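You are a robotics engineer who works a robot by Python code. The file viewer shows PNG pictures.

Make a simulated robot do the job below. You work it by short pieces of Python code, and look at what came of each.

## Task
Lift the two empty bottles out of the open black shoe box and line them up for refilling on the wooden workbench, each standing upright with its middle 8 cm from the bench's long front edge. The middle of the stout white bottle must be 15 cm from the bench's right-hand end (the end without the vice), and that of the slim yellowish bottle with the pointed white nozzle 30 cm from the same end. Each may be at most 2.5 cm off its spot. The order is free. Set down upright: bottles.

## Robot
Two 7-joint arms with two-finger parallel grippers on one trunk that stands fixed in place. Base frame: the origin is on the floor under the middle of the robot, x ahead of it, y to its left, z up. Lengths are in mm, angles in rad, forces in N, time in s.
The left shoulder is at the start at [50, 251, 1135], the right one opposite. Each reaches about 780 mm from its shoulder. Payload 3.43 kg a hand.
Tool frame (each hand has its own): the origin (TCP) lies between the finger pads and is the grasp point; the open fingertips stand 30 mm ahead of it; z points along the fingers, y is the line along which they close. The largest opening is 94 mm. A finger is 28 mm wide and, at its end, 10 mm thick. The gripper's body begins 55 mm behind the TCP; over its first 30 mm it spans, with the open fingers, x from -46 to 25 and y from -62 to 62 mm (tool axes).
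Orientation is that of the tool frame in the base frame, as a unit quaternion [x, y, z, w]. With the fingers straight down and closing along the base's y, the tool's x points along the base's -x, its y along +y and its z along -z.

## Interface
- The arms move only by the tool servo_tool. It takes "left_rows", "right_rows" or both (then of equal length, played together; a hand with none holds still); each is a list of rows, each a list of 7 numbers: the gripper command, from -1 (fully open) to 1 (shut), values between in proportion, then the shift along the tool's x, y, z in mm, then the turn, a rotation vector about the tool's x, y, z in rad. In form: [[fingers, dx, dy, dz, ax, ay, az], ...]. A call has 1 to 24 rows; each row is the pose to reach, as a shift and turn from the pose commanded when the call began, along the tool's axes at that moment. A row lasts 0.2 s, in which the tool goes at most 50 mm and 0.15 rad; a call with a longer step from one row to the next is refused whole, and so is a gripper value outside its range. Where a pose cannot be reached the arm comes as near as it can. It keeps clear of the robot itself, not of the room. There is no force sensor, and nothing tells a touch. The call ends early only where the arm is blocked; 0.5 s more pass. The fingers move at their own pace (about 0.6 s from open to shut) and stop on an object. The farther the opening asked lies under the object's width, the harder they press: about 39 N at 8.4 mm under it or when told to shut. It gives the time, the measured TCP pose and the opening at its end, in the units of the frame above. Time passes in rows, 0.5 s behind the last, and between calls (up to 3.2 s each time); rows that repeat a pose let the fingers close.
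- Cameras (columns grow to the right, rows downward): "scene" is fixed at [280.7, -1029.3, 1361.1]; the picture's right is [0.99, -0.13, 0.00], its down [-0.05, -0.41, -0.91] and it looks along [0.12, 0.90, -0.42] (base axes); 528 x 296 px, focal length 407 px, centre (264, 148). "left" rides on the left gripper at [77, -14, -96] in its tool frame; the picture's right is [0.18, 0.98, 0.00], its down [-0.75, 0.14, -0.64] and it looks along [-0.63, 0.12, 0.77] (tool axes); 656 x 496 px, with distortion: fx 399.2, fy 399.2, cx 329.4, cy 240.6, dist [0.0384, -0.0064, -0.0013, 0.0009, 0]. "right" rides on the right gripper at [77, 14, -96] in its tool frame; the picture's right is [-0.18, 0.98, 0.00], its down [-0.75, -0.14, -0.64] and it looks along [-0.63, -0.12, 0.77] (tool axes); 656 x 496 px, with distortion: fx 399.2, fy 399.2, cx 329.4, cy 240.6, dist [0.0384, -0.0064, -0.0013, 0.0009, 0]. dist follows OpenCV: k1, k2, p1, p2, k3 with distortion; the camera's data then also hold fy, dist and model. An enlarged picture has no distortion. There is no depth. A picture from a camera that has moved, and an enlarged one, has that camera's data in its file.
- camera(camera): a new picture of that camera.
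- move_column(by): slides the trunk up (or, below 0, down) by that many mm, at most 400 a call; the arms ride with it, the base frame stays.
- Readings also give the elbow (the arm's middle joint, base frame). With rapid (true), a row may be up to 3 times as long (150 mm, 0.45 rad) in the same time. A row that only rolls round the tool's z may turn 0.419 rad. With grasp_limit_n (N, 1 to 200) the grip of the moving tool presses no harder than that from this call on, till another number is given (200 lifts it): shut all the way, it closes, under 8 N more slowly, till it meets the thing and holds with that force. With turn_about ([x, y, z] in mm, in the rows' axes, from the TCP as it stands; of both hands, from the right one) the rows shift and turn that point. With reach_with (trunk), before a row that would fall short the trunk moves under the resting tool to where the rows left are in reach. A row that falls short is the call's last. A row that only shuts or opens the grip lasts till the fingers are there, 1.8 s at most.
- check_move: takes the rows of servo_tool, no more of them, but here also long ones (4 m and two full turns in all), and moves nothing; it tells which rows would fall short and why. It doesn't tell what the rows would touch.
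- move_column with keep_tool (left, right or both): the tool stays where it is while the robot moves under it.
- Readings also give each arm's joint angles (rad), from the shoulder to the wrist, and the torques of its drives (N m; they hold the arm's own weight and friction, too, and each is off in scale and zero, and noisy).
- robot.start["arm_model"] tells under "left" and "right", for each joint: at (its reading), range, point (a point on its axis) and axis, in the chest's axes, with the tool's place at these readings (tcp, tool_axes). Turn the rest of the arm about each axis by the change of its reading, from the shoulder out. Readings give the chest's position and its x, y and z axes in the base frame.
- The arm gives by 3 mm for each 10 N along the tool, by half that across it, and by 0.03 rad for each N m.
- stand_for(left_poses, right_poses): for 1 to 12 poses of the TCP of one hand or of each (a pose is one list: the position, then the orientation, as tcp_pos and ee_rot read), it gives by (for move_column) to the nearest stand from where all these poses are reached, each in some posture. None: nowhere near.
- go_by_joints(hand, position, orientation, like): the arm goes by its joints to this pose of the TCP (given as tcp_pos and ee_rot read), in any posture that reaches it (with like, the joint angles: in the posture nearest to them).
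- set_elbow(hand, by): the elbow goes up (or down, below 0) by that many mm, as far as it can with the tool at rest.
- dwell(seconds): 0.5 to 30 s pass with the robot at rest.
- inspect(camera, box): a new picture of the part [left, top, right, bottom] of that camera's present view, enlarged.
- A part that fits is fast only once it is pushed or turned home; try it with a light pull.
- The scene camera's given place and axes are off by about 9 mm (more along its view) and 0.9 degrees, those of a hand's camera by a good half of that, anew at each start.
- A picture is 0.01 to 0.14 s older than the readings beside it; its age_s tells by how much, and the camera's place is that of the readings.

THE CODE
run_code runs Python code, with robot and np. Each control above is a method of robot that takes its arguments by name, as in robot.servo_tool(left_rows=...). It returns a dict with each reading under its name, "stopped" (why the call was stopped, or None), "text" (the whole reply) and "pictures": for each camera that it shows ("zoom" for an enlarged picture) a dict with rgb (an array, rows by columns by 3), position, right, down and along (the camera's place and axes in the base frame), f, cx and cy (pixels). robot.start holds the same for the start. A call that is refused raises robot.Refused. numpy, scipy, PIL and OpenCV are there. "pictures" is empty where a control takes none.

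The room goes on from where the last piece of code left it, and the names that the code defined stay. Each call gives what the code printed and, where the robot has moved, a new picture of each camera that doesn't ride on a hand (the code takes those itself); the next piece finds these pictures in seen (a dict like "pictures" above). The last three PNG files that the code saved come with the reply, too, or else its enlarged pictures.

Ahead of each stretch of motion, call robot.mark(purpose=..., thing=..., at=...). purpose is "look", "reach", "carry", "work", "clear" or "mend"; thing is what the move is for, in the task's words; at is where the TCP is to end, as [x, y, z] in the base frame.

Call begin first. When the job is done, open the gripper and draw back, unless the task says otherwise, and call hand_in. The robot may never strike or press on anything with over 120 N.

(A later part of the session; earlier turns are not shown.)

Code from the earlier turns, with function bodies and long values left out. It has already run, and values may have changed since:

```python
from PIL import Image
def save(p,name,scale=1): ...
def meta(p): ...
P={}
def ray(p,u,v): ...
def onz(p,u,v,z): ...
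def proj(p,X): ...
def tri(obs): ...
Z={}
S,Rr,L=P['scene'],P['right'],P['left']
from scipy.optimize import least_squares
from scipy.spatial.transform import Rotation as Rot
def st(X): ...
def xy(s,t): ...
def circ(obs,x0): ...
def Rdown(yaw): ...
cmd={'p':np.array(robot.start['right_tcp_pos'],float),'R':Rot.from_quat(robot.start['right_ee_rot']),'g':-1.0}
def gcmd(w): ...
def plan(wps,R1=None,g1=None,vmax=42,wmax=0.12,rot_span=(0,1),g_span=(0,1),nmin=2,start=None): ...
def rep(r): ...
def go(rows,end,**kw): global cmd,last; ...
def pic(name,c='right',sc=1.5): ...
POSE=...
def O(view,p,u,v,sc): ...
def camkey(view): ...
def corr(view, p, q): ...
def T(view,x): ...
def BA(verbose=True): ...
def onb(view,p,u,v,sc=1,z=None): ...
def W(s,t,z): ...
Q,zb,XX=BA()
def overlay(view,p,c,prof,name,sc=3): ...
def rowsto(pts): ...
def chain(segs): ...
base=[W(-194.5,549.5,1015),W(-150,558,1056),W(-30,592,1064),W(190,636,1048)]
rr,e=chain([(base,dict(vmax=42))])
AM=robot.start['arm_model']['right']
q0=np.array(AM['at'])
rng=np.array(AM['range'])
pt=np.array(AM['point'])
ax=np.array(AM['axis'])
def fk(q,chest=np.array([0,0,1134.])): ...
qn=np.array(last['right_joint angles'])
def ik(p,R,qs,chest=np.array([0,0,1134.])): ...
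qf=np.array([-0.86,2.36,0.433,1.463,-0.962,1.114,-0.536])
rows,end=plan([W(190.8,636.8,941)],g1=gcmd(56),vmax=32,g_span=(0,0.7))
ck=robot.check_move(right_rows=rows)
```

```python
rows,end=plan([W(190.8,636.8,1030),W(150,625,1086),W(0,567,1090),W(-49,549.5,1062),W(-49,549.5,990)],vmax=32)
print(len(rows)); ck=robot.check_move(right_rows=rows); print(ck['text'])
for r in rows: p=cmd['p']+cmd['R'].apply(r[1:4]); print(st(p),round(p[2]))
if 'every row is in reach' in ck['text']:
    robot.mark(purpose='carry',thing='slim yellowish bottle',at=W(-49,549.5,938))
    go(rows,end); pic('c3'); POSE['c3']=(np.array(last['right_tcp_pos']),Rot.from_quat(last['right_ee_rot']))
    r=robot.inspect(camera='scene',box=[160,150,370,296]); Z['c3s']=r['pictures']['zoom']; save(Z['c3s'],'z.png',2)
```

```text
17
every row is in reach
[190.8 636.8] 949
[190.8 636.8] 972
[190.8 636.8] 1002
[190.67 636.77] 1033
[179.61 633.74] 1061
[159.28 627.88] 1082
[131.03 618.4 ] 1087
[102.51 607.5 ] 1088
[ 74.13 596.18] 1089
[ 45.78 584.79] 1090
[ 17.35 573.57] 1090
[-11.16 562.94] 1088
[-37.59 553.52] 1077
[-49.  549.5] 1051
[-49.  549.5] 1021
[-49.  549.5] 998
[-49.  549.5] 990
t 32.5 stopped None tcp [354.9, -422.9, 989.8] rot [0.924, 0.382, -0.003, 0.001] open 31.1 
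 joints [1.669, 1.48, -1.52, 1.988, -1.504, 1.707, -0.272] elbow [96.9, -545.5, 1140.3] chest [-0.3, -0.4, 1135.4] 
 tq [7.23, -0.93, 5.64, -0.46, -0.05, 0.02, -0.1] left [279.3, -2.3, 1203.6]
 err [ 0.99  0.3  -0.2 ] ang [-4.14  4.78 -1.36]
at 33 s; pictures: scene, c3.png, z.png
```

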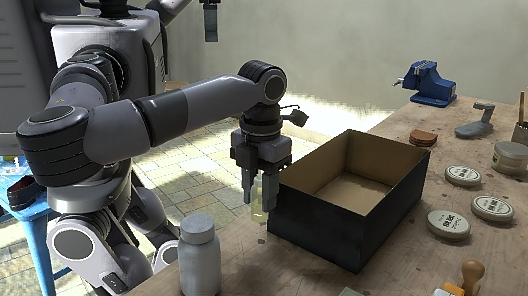

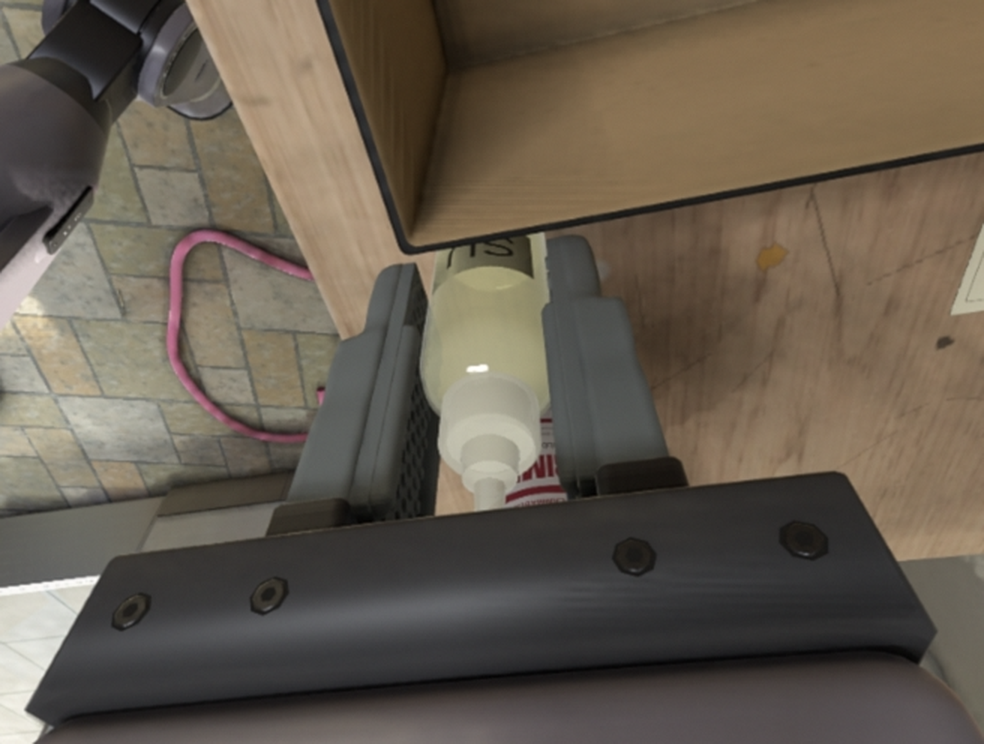

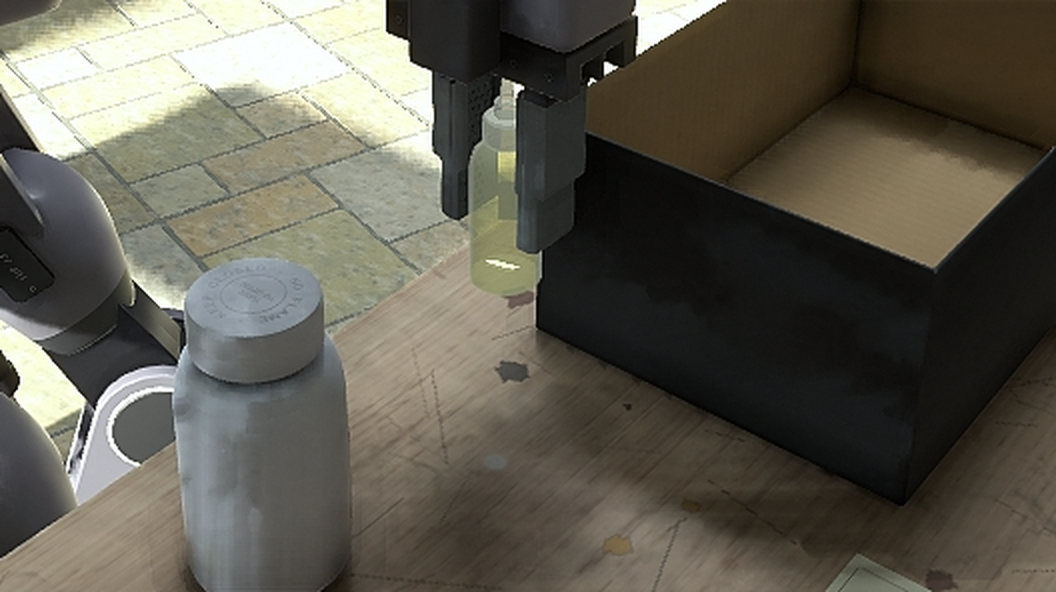

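```python
C3=P['c3']
rim=[st(onb('c3',C3,u,v,1.5,z=994)) for u,v in [(408,254),(700,203),(980,152)]]; print('rim',rim,'tcp',st(POSE['c3'][0]))
for u,v in [(188,0),(340,338),(900,560),(980,554)]: print(st(onb('c3',C3,u,v,1.5)))
rows,end=plan([W(-49,549,937.8)],vmax=16)
rows.append([gcmd(64)]+rows[-1][1:]); end['g']=gcmd(64)
ck=robot.check_move(right_rows=rows); print(len(rows),ck['text'])
if 'every row is in reach' in ck['text'] and min(r[0] for r in rim)>-19:
    robot.mark(purpose='carry',thing='slim yellowish bottle',at=W(-49,549,937.8))
    go(rows,end); pic('p3'); POSE['p3']=(np.array(last['right_tcp_pos']),Rot.from_quat(last['right_ee_rot']))
    r=robot.inspect(camera='scene',box=[160,150,370,296]); save(r['pictures']['zoom'],'z.png',2)
```

```text
rim [array([-15.58, 541.96]), array([-15.83, 594.13]), array([-16.  , 637.37])] tcp [-48.08 549.99]
[ 19.7  470.18]
[-111.54  468.97]
[-344.74  750.37]
[-345.78  795.18]
7 every row is in reach
t 34.4 stopped None tcp [351.9, -423.3, 936.3] rot [0.924, 0.382, -0.003, 0.001] open 64.0 
 joints [1.555, 1.496, -1.583, 2.007, -1.585, 1.55, -0.271] elbow [92.7, -547.2, 1135.0] chest [-0.3, -0.4, 1135.4] 
 tq [7.23, 0.45, 5.72, 0.22, -0.04, 0.05, -0.07] left [279.3, -2.2, 1203.5]
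 err [-1.65 -0.45 -1.5 ] ang [-4.14  4.78 -1.36]
at 34 s; pictures: scene, p3.png, z.png
```

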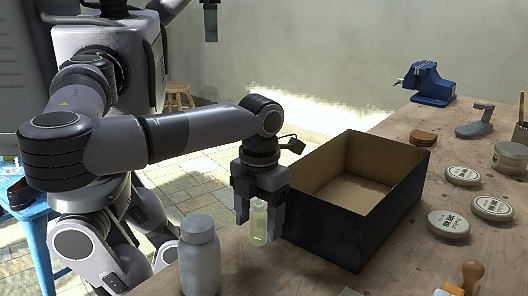

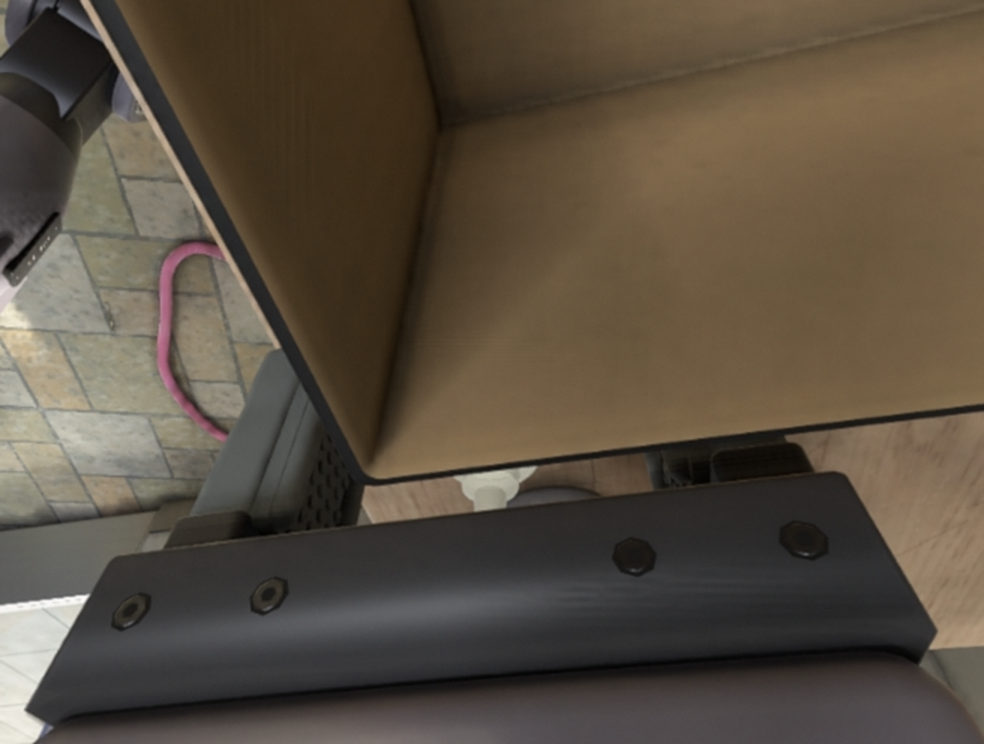

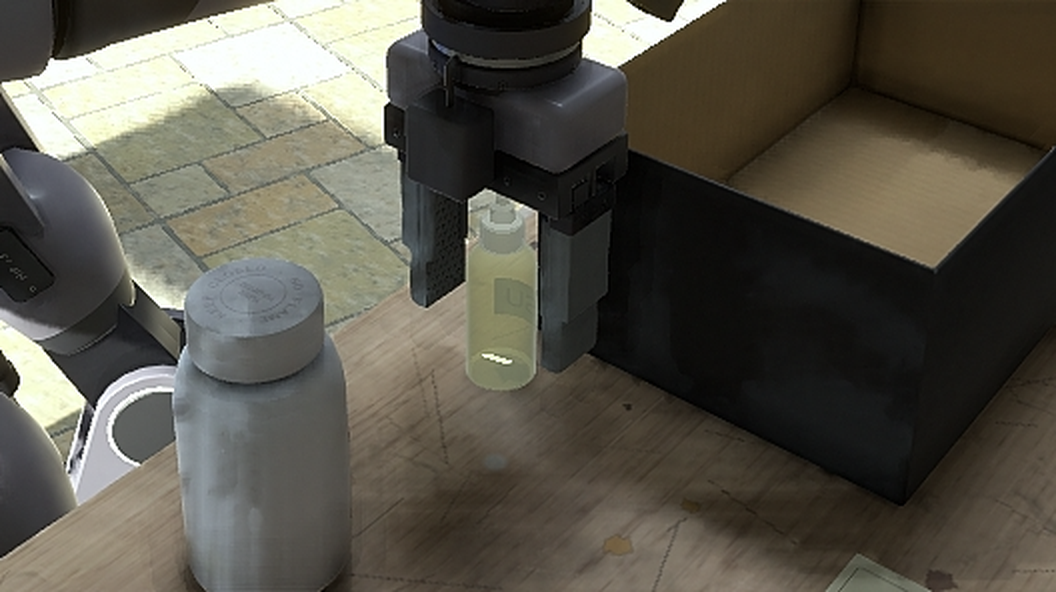

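```python
rows,end=plan([W(-50,549,1030),W(-50,530,1085),W(-50,495,1115)],g1=-1.0,vmax=36,g_span=(0.1,0.7))
ck=robot.check_move(right_rows=rows); print(len(rows),ck['text'])
if 'every row is in reach' in ck['text']:
    robot.mark(purpose='clear',thing='slim yellowish bottle',at=W(-50,495,1115))
    go(rows,end); pic('e'); POSE['e']=(np.array(last['right_tcp_pos']),Rot.from_quat(last['right_ee_rot']))
    r=robot.inspect(camera='scene',box=[160,150,370,296]); Z['es']=r['pictures']['zoom']; save(Z['es'],'z.png',2)
```

```text
8 every row is in reach
t 36.5 stopped None tcp [315.7, -385.3, 1115.6] rot [0.924, 0.381, 0.0, 0.001] open 92.1 
 joints [2.138, 1.396, -1.578, 2.039, -1.215, 2.011, -0.063] elbow [107.2, -542.2, 1176.7] chest [0.3, -0.5, 1137.2] 
 tq [6.5, -4.04, 5.01, -1.37, -0.03, -0.03, -0.04] left [279.0, -2.2, 1203.6]
 err [1.04 0.07 0.6 ] ang [-1.85 -0.77 -3.2 ]
at 36 s; pictures: scene, e.png, z.png
```

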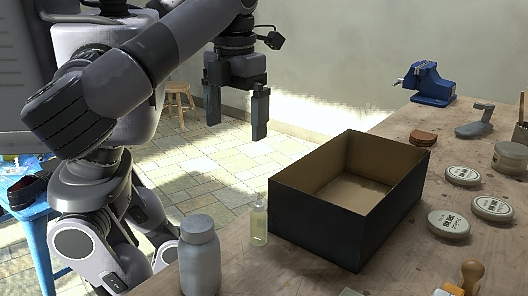

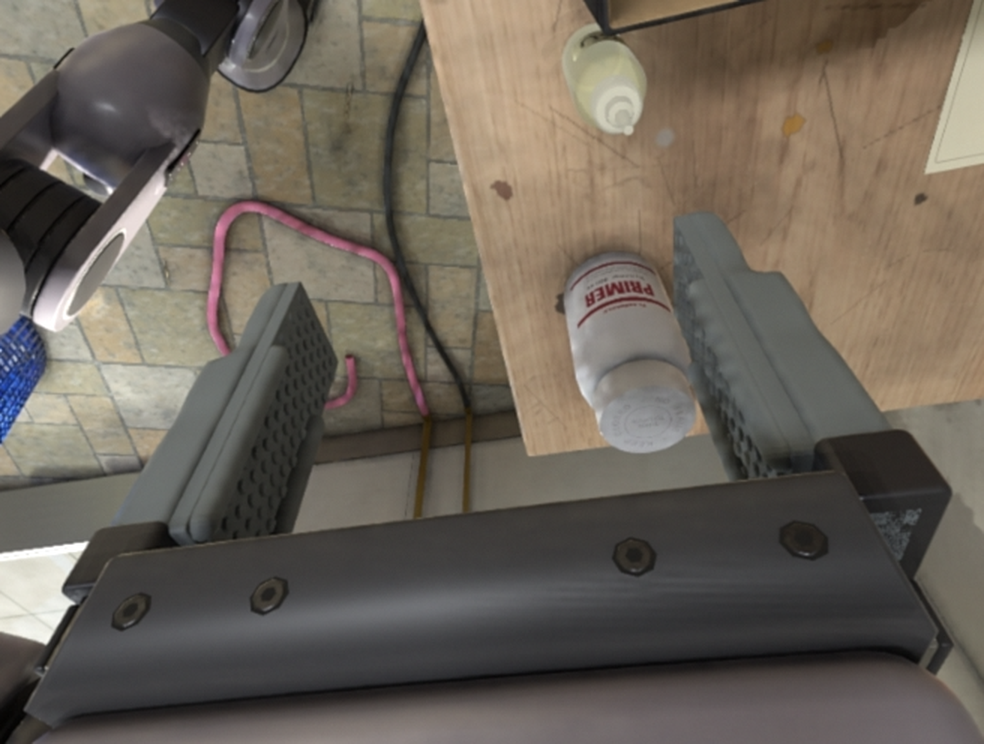

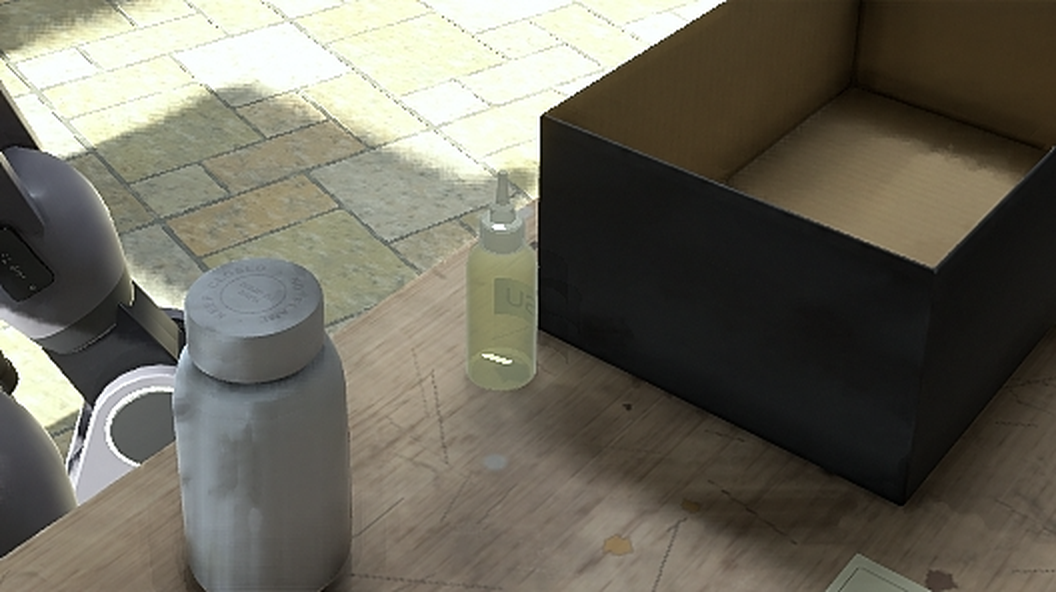

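```python
E=corr('e',P['e'],Q); ES=corr('scene',Z['es'],Q)
a,ra=tri([(E,646/1.5,421/1.5),(ES,253/2,296/2)]); b,rb=tri([(E,629/1.5,130/1.5),(ES,502/2,173/2)])
fr=np.mean([st(onb('e',P['e'],u,v,1.5))[1] for u,v in [(420,0),(475,235),(527,455)]])
en=np.mean([st(onb('e',P['e'],u,v,1.5))[0] for u,v in [(527,456),(600,447),(890,410),(980,399)]])
print('front',fr,'end',en)
for n,X,r in [('stout',a,ra),('slim',b,rb)]: print(n,X,r,'from end',round(st(X)[0]-en,1),'from front',round(st(X)[1]-fr,1))
now=robot.camera(camera='scene')['pictures']['scene']
Image.fromarray(np.vstack([np.asarray(S['rgb']),np.asarray(now['rgb'])]).astype(np.uint8)).resize((1056,1184)).save('cmp.png')
```

```text
front 468.4604584391329 end -345.97692799790906
stout [ 250.36 -524.46  999.52] [0.1, 0.1] from end 152.2 from front 79.4
slim [ 352.27 -423.7   983.99] [0.3, 0.3] from end 295.5 from front 80.2
at 36 s; pictures: cmp.png
```

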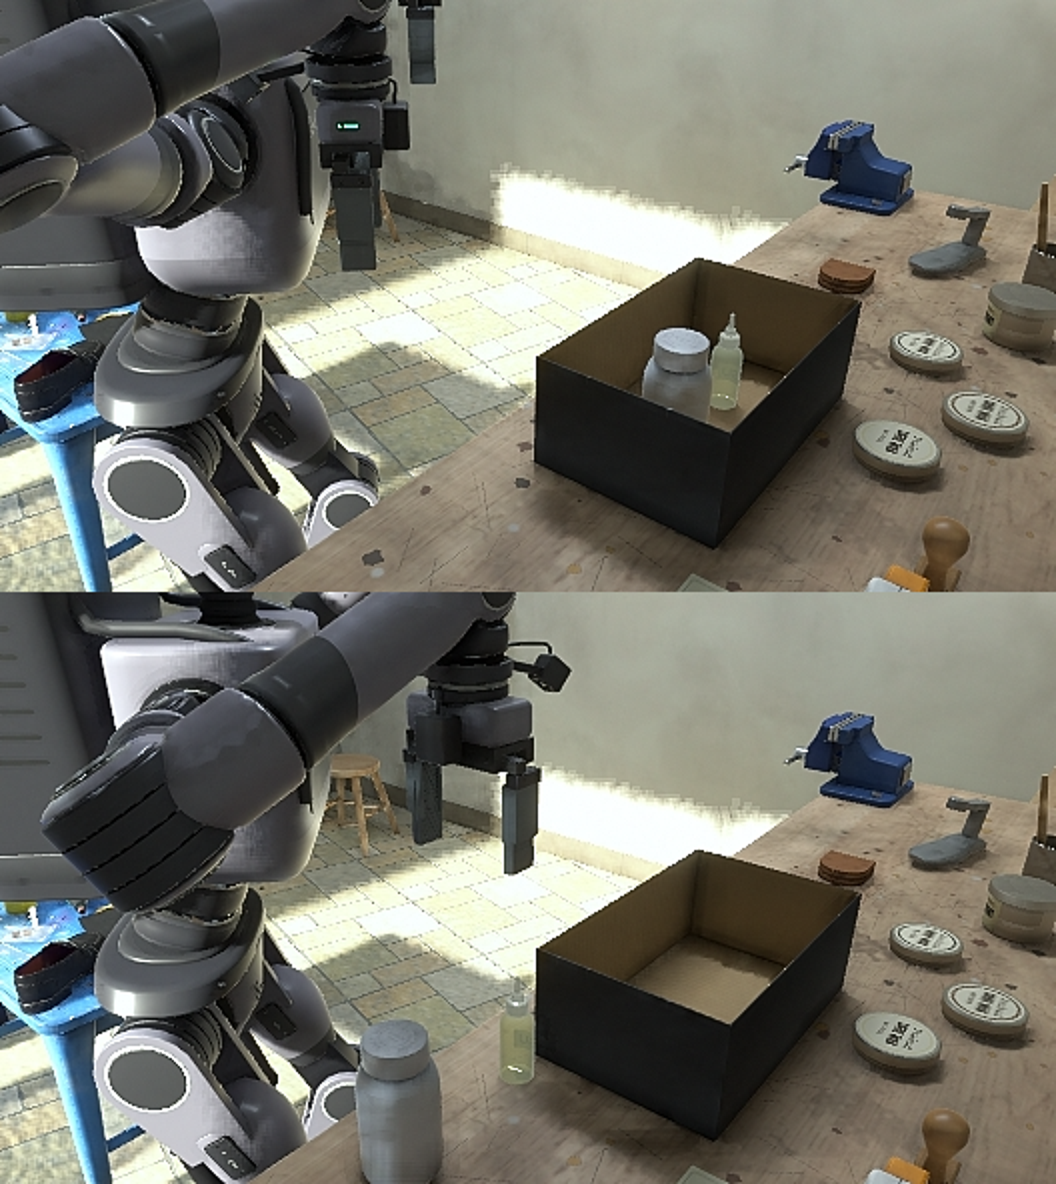

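Request:
hand_in()

```text
Handed in.
```

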